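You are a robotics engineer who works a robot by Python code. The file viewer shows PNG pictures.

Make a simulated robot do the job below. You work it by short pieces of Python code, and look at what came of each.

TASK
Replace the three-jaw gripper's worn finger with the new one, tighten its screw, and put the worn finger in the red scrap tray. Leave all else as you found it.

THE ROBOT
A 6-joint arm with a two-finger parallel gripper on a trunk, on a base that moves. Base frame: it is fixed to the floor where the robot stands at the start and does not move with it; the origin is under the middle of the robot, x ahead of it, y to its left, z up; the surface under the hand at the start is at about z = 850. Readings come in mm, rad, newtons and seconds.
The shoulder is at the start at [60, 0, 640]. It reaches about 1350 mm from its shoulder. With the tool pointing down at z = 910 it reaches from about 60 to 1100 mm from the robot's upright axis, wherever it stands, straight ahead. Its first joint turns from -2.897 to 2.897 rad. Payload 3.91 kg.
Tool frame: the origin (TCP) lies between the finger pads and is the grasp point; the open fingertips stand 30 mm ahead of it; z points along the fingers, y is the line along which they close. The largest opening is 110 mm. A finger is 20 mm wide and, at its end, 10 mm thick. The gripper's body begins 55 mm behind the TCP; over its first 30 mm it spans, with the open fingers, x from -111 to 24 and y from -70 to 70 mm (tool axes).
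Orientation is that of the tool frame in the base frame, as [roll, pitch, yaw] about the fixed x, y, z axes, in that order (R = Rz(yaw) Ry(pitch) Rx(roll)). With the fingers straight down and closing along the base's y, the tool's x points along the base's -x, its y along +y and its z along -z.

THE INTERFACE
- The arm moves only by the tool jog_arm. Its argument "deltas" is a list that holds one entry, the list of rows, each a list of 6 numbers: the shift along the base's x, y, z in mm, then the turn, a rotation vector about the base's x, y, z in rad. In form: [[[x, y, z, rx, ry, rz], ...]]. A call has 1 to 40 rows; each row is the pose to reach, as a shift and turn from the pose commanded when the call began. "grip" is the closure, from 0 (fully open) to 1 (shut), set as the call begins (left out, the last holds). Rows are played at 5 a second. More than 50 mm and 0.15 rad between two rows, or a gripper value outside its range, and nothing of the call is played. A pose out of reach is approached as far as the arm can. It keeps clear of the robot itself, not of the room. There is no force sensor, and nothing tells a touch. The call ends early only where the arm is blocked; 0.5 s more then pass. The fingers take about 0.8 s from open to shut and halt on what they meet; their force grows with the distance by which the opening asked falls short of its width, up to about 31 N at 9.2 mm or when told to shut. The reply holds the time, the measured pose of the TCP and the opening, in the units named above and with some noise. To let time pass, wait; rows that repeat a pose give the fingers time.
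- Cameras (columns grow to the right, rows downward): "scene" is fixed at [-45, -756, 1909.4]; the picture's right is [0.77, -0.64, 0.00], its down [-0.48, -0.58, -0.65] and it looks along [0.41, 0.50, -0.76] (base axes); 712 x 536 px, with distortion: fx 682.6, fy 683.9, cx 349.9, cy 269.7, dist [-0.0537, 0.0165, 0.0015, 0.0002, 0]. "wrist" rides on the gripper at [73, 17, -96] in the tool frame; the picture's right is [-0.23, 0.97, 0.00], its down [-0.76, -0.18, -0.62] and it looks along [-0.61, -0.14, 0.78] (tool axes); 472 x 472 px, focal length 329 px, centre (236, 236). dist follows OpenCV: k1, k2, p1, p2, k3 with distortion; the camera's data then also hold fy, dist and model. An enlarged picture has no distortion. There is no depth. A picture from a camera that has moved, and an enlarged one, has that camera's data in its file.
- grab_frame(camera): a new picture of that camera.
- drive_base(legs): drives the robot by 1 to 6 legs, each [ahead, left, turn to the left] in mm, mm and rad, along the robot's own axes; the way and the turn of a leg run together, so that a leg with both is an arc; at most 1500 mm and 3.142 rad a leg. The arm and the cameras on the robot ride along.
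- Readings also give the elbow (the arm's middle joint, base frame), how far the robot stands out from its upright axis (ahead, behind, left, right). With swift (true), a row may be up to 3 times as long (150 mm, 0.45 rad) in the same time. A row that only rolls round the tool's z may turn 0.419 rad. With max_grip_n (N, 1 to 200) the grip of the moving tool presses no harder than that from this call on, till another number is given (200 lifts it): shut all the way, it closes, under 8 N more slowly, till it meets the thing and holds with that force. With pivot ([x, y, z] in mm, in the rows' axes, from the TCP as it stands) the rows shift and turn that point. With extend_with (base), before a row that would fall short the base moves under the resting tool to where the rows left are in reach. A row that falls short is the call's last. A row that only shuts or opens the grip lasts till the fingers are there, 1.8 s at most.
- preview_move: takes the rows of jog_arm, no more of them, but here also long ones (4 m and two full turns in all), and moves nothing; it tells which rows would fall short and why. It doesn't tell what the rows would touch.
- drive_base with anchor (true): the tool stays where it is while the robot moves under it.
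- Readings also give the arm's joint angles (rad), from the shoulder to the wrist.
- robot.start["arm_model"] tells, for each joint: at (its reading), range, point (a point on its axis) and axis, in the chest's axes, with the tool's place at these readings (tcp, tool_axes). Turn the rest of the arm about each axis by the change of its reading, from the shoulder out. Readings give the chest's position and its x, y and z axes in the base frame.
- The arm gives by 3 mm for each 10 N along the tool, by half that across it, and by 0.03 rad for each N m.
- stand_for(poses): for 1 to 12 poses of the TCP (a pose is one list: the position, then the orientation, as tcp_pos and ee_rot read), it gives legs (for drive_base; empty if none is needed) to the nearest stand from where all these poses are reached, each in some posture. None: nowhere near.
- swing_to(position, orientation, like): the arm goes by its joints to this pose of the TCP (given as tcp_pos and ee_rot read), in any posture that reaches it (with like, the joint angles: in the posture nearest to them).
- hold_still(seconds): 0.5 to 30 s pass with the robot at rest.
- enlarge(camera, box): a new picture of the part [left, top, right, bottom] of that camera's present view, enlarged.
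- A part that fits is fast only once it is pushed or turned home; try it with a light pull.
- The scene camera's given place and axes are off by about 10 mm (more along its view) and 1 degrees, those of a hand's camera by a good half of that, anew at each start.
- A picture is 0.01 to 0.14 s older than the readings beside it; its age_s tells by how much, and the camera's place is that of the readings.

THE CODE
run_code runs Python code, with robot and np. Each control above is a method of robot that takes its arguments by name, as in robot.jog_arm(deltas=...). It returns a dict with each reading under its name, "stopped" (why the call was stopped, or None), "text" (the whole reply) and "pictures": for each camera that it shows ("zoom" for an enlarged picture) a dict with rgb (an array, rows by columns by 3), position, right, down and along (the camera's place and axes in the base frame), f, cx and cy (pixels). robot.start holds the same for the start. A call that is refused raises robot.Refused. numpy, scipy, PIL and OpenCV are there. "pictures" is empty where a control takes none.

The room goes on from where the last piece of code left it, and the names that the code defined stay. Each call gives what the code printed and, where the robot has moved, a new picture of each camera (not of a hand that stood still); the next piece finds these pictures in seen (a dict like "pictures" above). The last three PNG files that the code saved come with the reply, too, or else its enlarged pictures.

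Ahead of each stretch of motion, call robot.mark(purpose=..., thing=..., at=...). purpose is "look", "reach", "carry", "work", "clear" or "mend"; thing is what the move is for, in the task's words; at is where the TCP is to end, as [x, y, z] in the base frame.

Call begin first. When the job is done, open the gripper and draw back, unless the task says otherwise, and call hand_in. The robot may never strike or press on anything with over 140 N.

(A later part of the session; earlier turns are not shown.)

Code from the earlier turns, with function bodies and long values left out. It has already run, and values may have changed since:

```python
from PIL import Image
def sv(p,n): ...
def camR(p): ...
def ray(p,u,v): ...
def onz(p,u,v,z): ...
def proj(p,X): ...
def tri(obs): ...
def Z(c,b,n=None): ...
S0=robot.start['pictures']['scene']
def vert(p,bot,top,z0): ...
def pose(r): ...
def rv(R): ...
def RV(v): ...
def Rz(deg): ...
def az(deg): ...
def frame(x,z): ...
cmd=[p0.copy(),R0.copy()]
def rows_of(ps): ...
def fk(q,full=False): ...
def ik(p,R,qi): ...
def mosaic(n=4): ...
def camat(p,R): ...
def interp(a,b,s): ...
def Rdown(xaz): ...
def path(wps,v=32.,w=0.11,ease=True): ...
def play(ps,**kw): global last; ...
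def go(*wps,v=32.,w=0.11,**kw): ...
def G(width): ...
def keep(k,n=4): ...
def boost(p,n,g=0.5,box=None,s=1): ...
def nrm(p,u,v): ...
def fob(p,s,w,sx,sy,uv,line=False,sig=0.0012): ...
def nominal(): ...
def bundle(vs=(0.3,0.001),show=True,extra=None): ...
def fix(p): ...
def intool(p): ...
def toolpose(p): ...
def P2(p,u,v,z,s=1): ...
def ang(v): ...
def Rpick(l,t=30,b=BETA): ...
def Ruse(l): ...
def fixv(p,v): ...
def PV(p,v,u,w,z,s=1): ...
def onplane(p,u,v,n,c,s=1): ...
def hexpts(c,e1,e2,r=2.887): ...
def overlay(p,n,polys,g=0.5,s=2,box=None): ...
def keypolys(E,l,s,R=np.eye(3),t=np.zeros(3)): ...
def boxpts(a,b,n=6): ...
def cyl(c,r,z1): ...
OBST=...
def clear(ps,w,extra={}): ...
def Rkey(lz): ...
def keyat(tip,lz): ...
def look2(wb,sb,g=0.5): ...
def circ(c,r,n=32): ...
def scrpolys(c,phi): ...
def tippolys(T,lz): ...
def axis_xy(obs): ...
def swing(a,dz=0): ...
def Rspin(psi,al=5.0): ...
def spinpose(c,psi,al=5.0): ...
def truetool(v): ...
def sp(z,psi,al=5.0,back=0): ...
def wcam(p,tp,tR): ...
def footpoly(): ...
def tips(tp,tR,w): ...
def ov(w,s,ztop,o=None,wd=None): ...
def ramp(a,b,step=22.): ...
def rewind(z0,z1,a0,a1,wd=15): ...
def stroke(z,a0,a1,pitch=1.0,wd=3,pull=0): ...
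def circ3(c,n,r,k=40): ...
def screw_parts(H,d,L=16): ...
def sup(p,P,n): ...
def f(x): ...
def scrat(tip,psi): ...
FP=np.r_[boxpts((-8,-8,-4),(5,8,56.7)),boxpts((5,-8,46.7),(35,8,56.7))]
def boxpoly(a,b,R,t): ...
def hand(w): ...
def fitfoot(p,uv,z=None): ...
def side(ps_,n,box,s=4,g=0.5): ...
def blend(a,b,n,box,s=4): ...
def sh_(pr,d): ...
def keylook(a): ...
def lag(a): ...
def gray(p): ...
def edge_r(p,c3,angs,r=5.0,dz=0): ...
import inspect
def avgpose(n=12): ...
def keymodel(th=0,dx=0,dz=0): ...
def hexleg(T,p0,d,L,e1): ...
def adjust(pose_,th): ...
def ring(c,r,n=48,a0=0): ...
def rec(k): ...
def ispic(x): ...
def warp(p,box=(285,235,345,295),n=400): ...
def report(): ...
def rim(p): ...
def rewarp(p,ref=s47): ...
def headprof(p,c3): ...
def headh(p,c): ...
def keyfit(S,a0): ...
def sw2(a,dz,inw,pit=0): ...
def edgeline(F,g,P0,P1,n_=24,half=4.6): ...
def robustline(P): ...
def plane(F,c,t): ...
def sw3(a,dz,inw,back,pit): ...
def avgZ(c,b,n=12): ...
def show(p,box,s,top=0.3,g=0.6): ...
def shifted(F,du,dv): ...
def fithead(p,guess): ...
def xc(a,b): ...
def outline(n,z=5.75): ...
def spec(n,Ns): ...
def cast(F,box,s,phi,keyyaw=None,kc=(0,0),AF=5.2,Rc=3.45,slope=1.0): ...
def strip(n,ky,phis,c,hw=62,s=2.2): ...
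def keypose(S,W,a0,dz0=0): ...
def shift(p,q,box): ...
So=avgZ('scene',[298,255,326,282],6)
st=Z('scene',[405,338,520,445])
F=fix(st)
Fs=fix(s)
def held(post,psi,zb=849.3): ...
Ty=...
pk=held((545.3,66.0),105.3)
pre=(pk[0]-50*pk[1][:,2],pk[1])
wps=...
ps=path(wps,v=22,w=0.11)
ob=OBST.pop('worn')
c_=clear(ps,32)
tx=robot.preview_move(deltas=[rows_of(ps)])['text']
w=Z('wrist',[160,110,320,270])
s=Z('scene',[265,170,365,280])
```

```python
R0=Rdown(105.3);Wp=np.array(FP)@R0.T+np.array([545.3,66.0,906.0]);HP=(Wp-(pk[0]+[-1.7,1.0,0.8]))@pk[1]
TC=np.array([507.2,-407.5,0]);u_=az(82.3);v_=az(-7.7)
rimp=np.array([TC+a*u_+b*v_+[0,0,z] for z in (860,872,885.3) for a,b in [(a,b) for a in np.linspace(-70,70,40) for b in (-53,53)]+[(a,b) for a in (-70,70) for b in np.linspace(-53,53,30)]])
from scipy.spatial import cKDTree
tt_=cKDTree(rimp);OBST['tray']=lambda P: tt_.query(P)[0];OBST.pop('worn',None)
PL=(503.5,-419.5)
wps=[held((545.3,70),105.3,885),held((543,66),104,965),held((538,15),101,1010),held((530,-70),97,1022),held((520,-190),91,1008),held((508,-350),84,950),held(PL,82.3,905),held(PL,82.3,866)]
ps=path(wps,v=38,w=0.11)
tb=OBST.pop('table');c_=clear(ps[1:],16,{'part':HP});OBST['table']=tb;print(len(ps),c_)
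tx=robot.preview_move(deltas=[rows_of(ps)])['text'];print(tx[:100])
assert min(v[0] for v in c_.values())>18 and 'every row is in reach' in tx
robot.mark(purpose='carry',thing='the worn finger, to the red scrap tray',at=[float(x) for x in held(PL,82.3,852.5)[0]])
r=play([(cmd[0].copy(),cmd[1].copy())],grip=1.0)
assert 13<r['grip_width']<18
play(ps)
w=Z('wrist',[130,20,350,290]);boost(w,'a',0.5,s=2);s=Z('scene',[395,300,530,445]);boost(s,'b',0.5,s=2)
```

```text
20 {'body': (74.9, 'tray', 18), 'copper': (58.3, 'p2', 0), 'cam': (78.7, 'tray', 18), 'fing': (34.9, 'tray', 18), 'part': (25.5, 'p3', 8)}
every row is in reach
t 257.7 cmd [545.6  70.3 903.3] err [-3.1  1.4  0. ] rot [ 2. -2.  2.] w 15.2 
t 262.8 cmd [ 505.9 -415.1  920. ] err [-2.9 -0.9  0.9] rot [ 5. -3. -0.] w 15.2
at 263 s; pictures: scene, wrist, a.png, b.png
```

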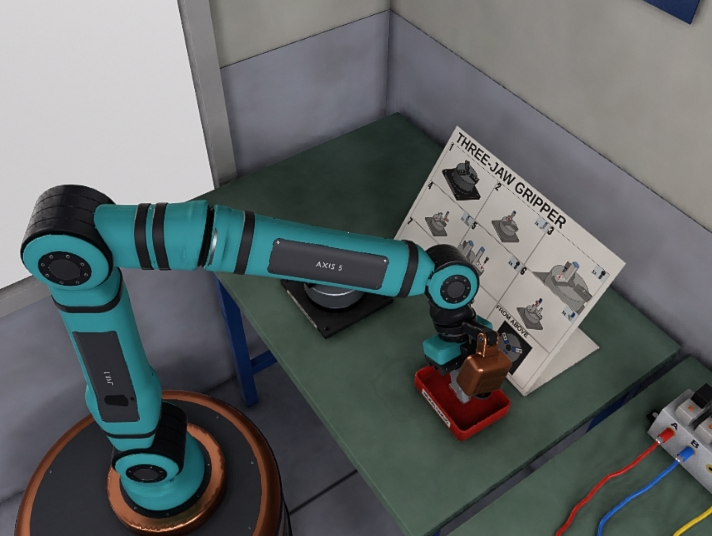

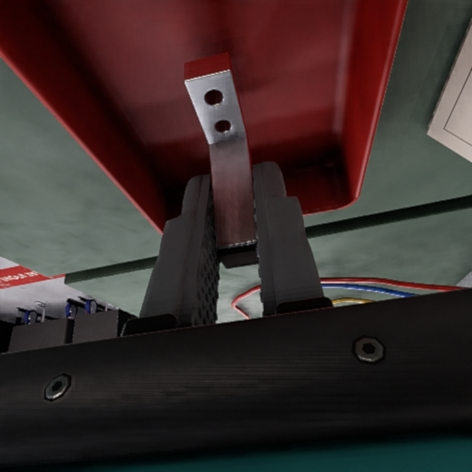

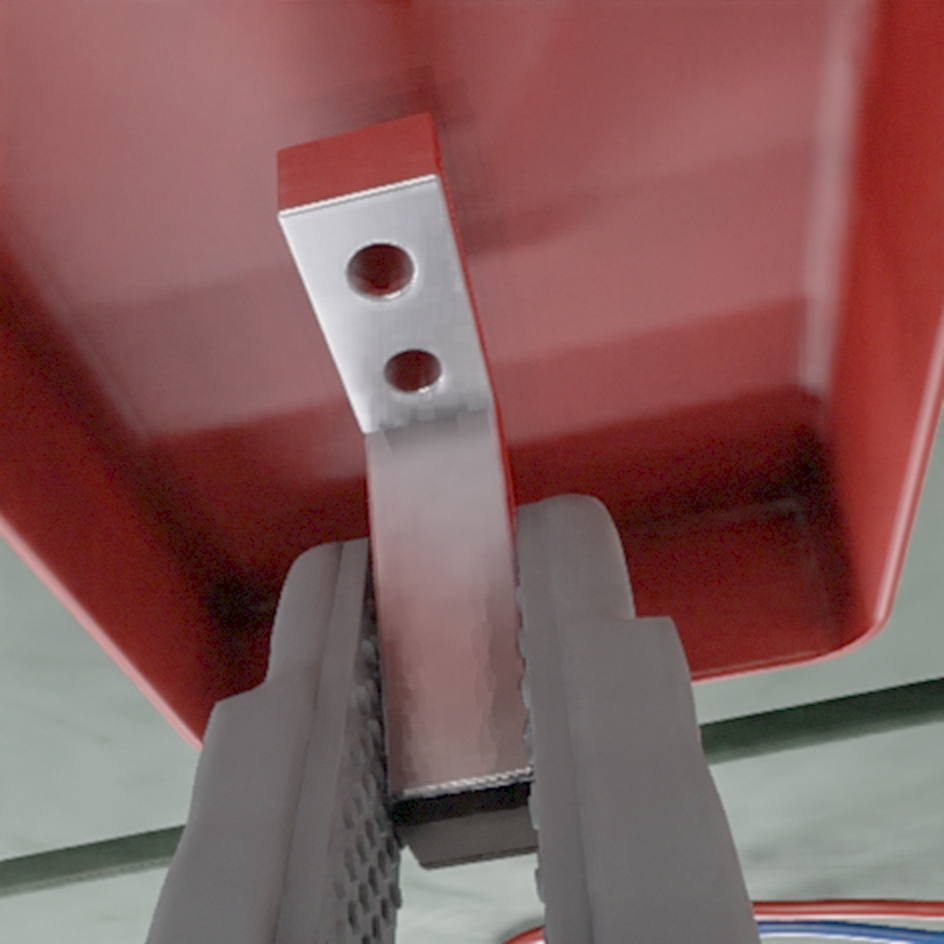

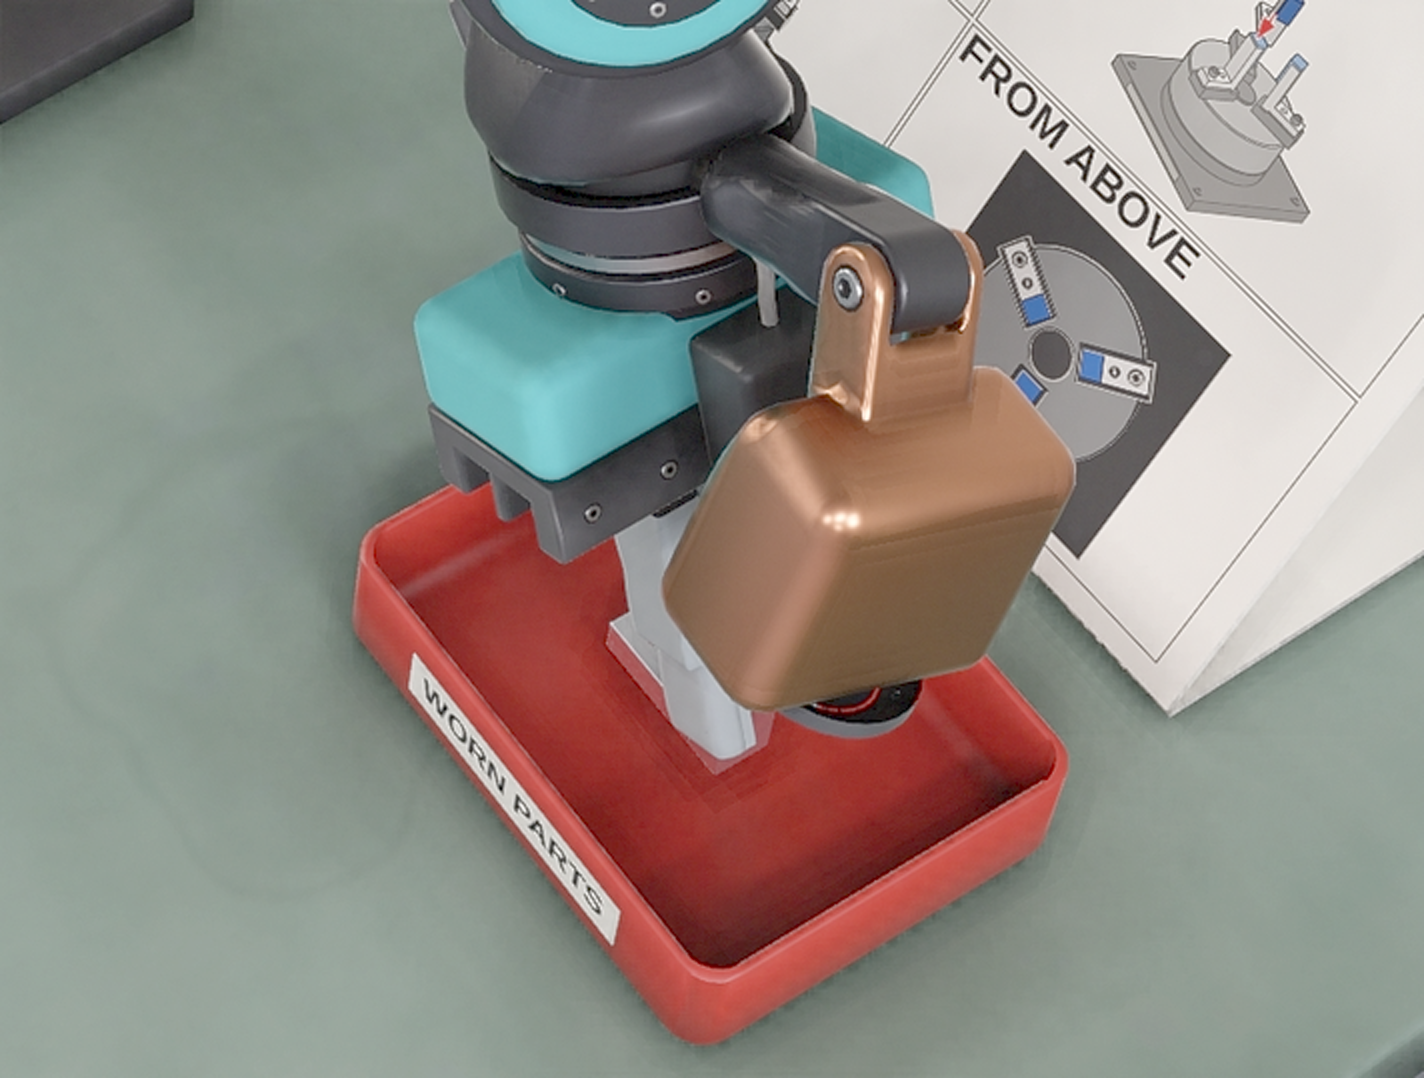

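```python
play([held(PL,82.3,z) for z in (860,855.5,852.6,851.2)])
w2=Z('wrist',[130,20,350,290]);boost(w2,'a',0.5,s=2)
print(shift(w,w2,[135,95,225,160]))
```

```text
t 263.8 cmd [ 505.9 -415.1  905.2] err [-1.9  1.5  2.4] rot [ 5. -2. -1.] w 15.2 
(array([0.01, 0.06]), np.float64(0.99))
at 264 s; pictures: scene, wrist, a.png
```

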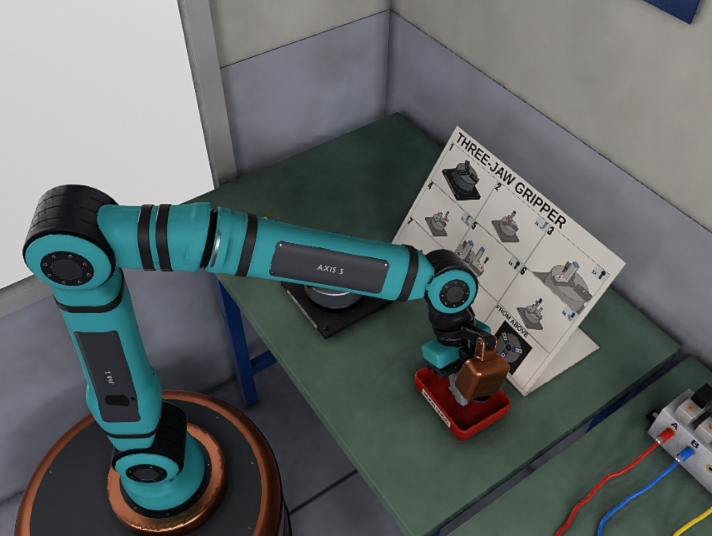

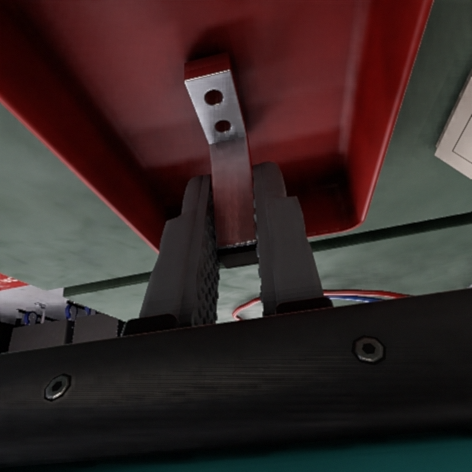

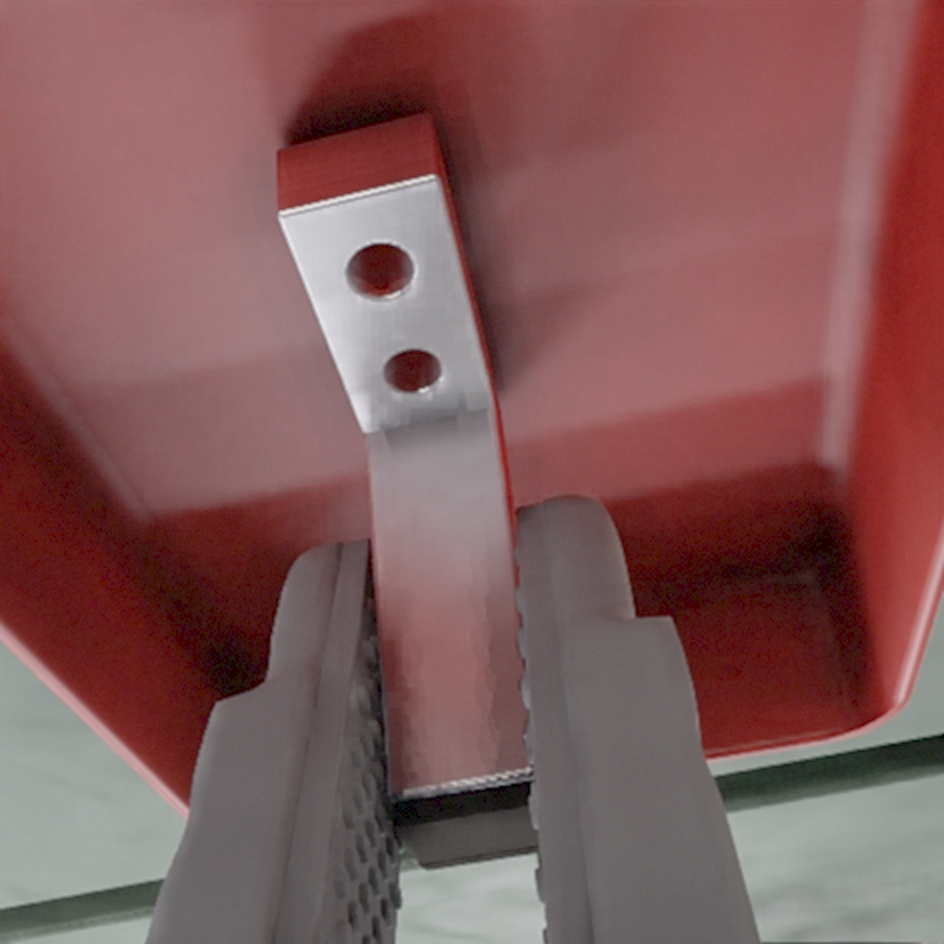

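```python
play([held(PL,82.3,850.2)])
p0,R0=cmd[0].copy(),cmd[1].copy()
end=(p0+[-95,35,200],R0)
robot.mark(purpose='clear',thing='the worn finger',at=[float(x) for x in end[0]])
play([(p0,R0)],grip=G(40))
ps=path([(p0-55*R0[:,2],R0),(p0-55*R0[:,2]+[-20,8,60],R0),end],v=36)
tb=OBST.pop('table');print(clear(ps,110));OBST['table']=tb
play(ps[:3],grip=G(40)) if False else None
tx=robot.preview_move(deltas=[rows_of(ps)])['text'];print(tx[:80])
play(ps)
s=Z('scene',[395,300,530,445]);boost(s,'b',0.5,s=2)
```

```text
t 264.1 cmd [ 505.9 -415.1  904.2] err [-2.   1.6  3.4] rot [ 3. -3. -0.] w 15.2 
t 264.7 cmd [ 505.9 -415.1  904.2] err [-2.7  1.   0.1] rot [ 3. -1. -1.] w 40.5 
{'body': (77.2, 'tray', 0), 'copper': (99.5, 'tray', 0), 'cam': (84.4, 'tray', 0), 'fing': (13.1, 'tray', 0)}
every row is in reach
t 266.9 cmd [ 410.9 -380.1 1104.2] err [-1.7 -0.1  0.2] rot [ 3. -2. -1.] w 40.5
at 267 s; pictures: scene, wrist, b.png
```

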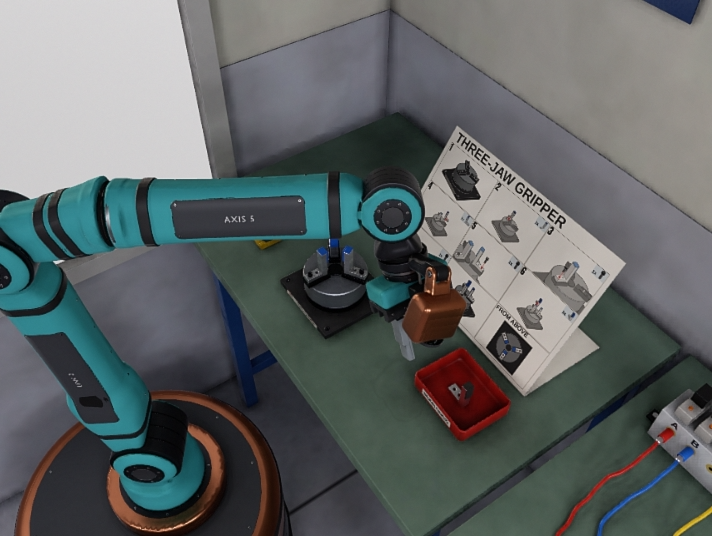

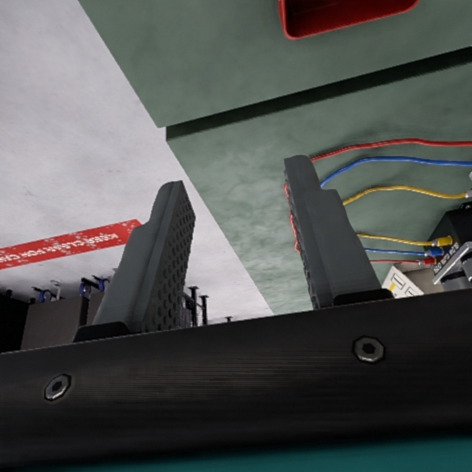

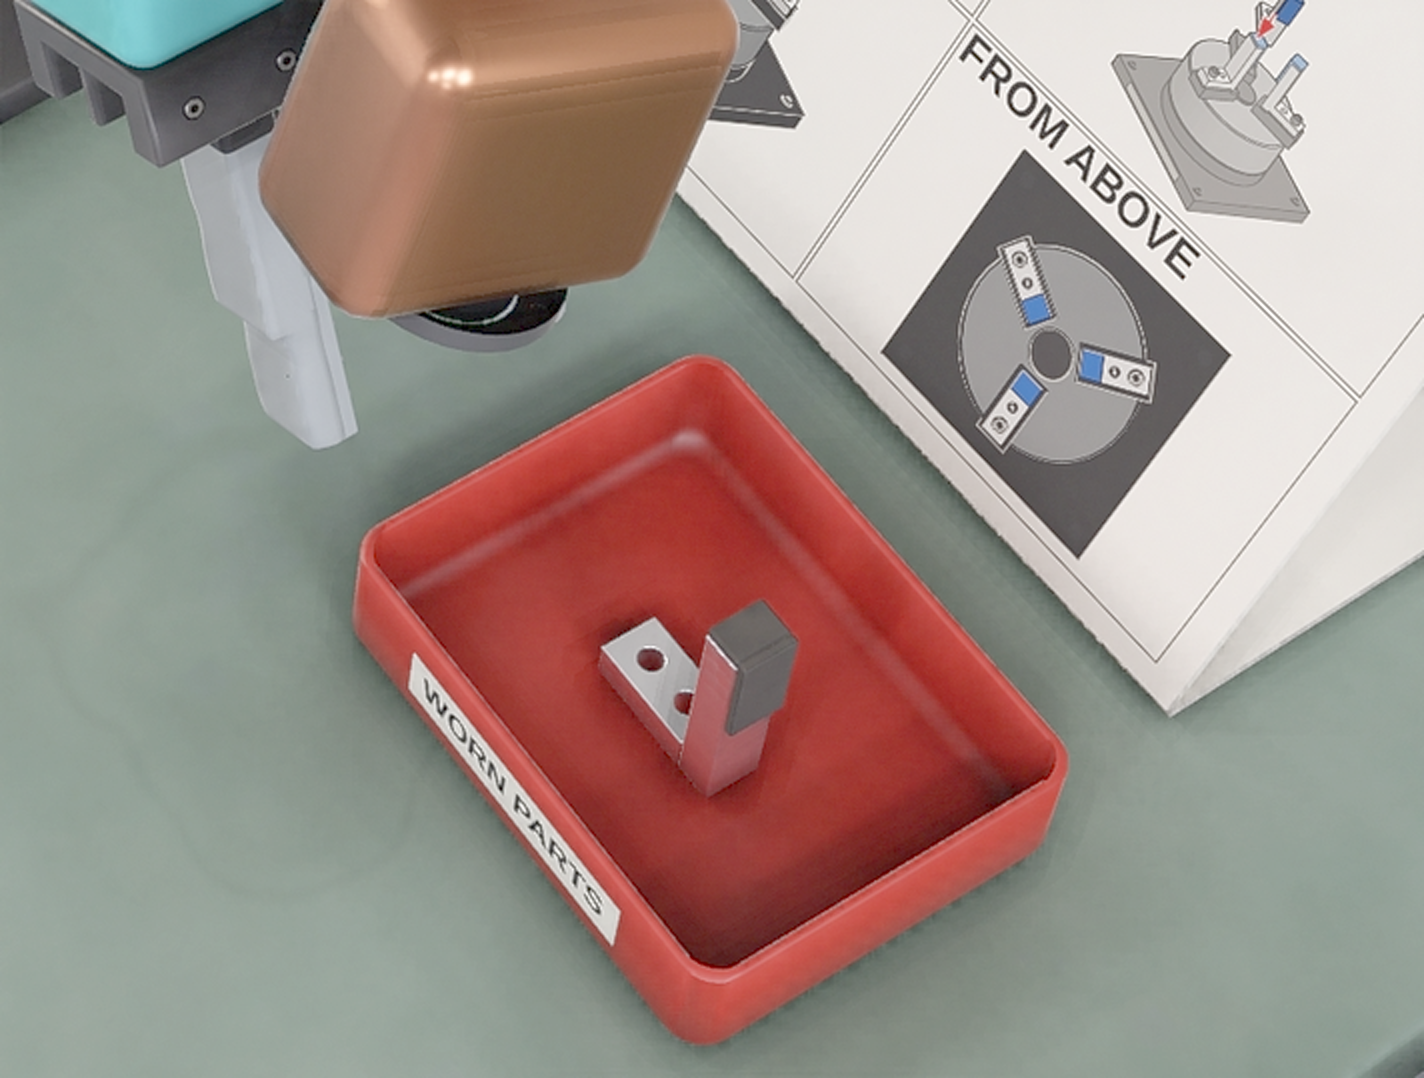

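```python
Sf=avgZ('scene',[298,255,326,282],6);print('rim',rim(Sf),'head',shift(So,Sf,[290,318,365,412]),'finger',shift(So,Sf,[395,303,462,356]))
s=Z('scene',[270,228,400,340]);boost(s,'a',0.5,s=2)
p=robot.grab_frame(camera='scene')['pictures']['scene']
Image.fromarray(np.hstack([np.asarray(S0['rgb']),np.asarray(p['rgb'])])).save('b.png')
for n,b in dict(tray=[418,385,480,440],board=[520,190,625,300],plate=[280,280,335,338],valves=[645,390,708,500]).items(): print(n,shift(S0,p,b))
```

```text
rim 376.42 head (array([-0.05,  0.  ]), np.float64(0.98)) finger (array([-0.04, -0.  ]), np.float64(1.0))
tray (array([0.11, 0.11]), np.float64(0.89))
board (array([ 0., -0.]), np.float64(1.0))
plate (array([0.04, 0.02]), np.float64(1.0))
valves (array([ 0.02, -0.02]), np.float64(1.0))
at 267 s; pictures: a.png, b.png
```

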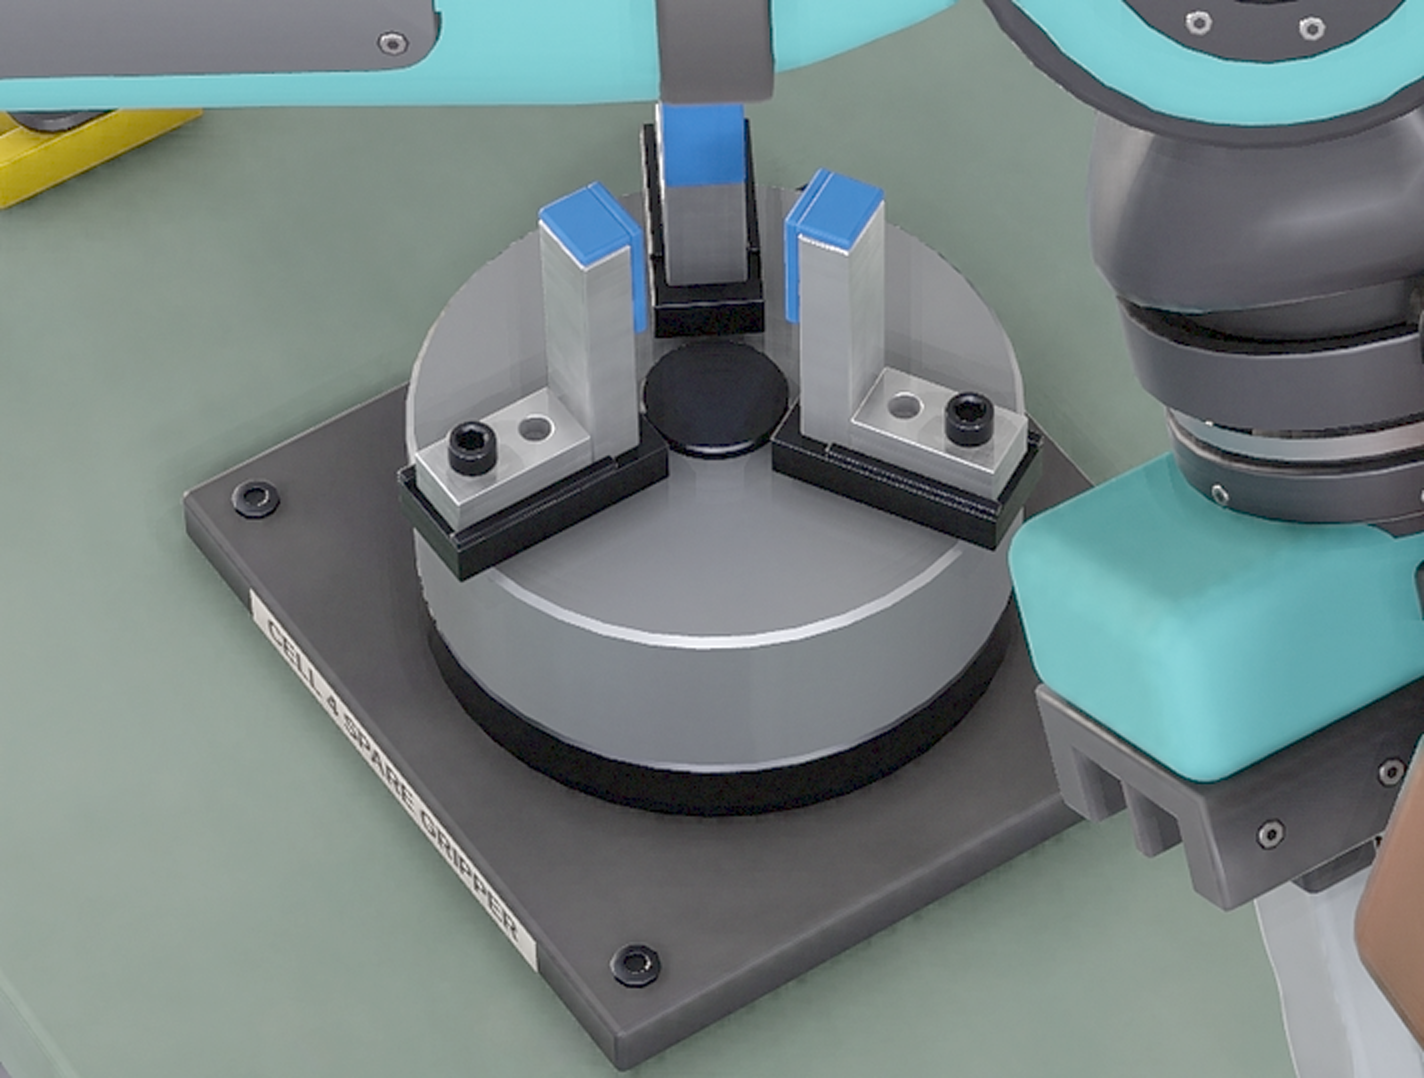

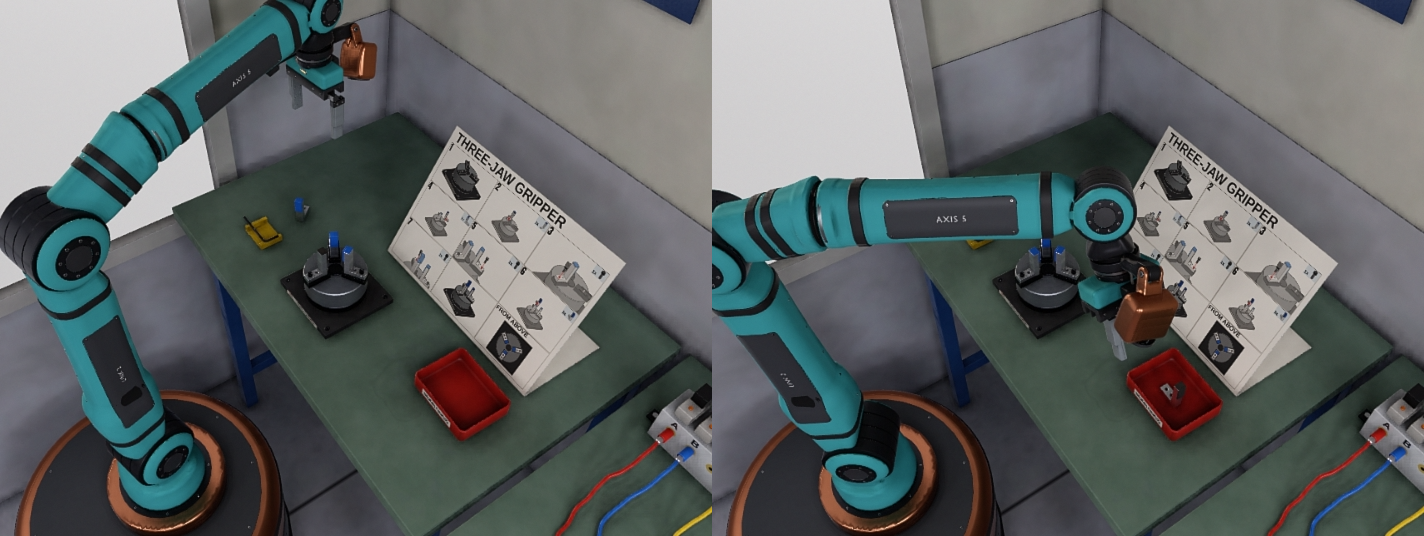

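Request:
hand_in()

```text
Handed in.
```

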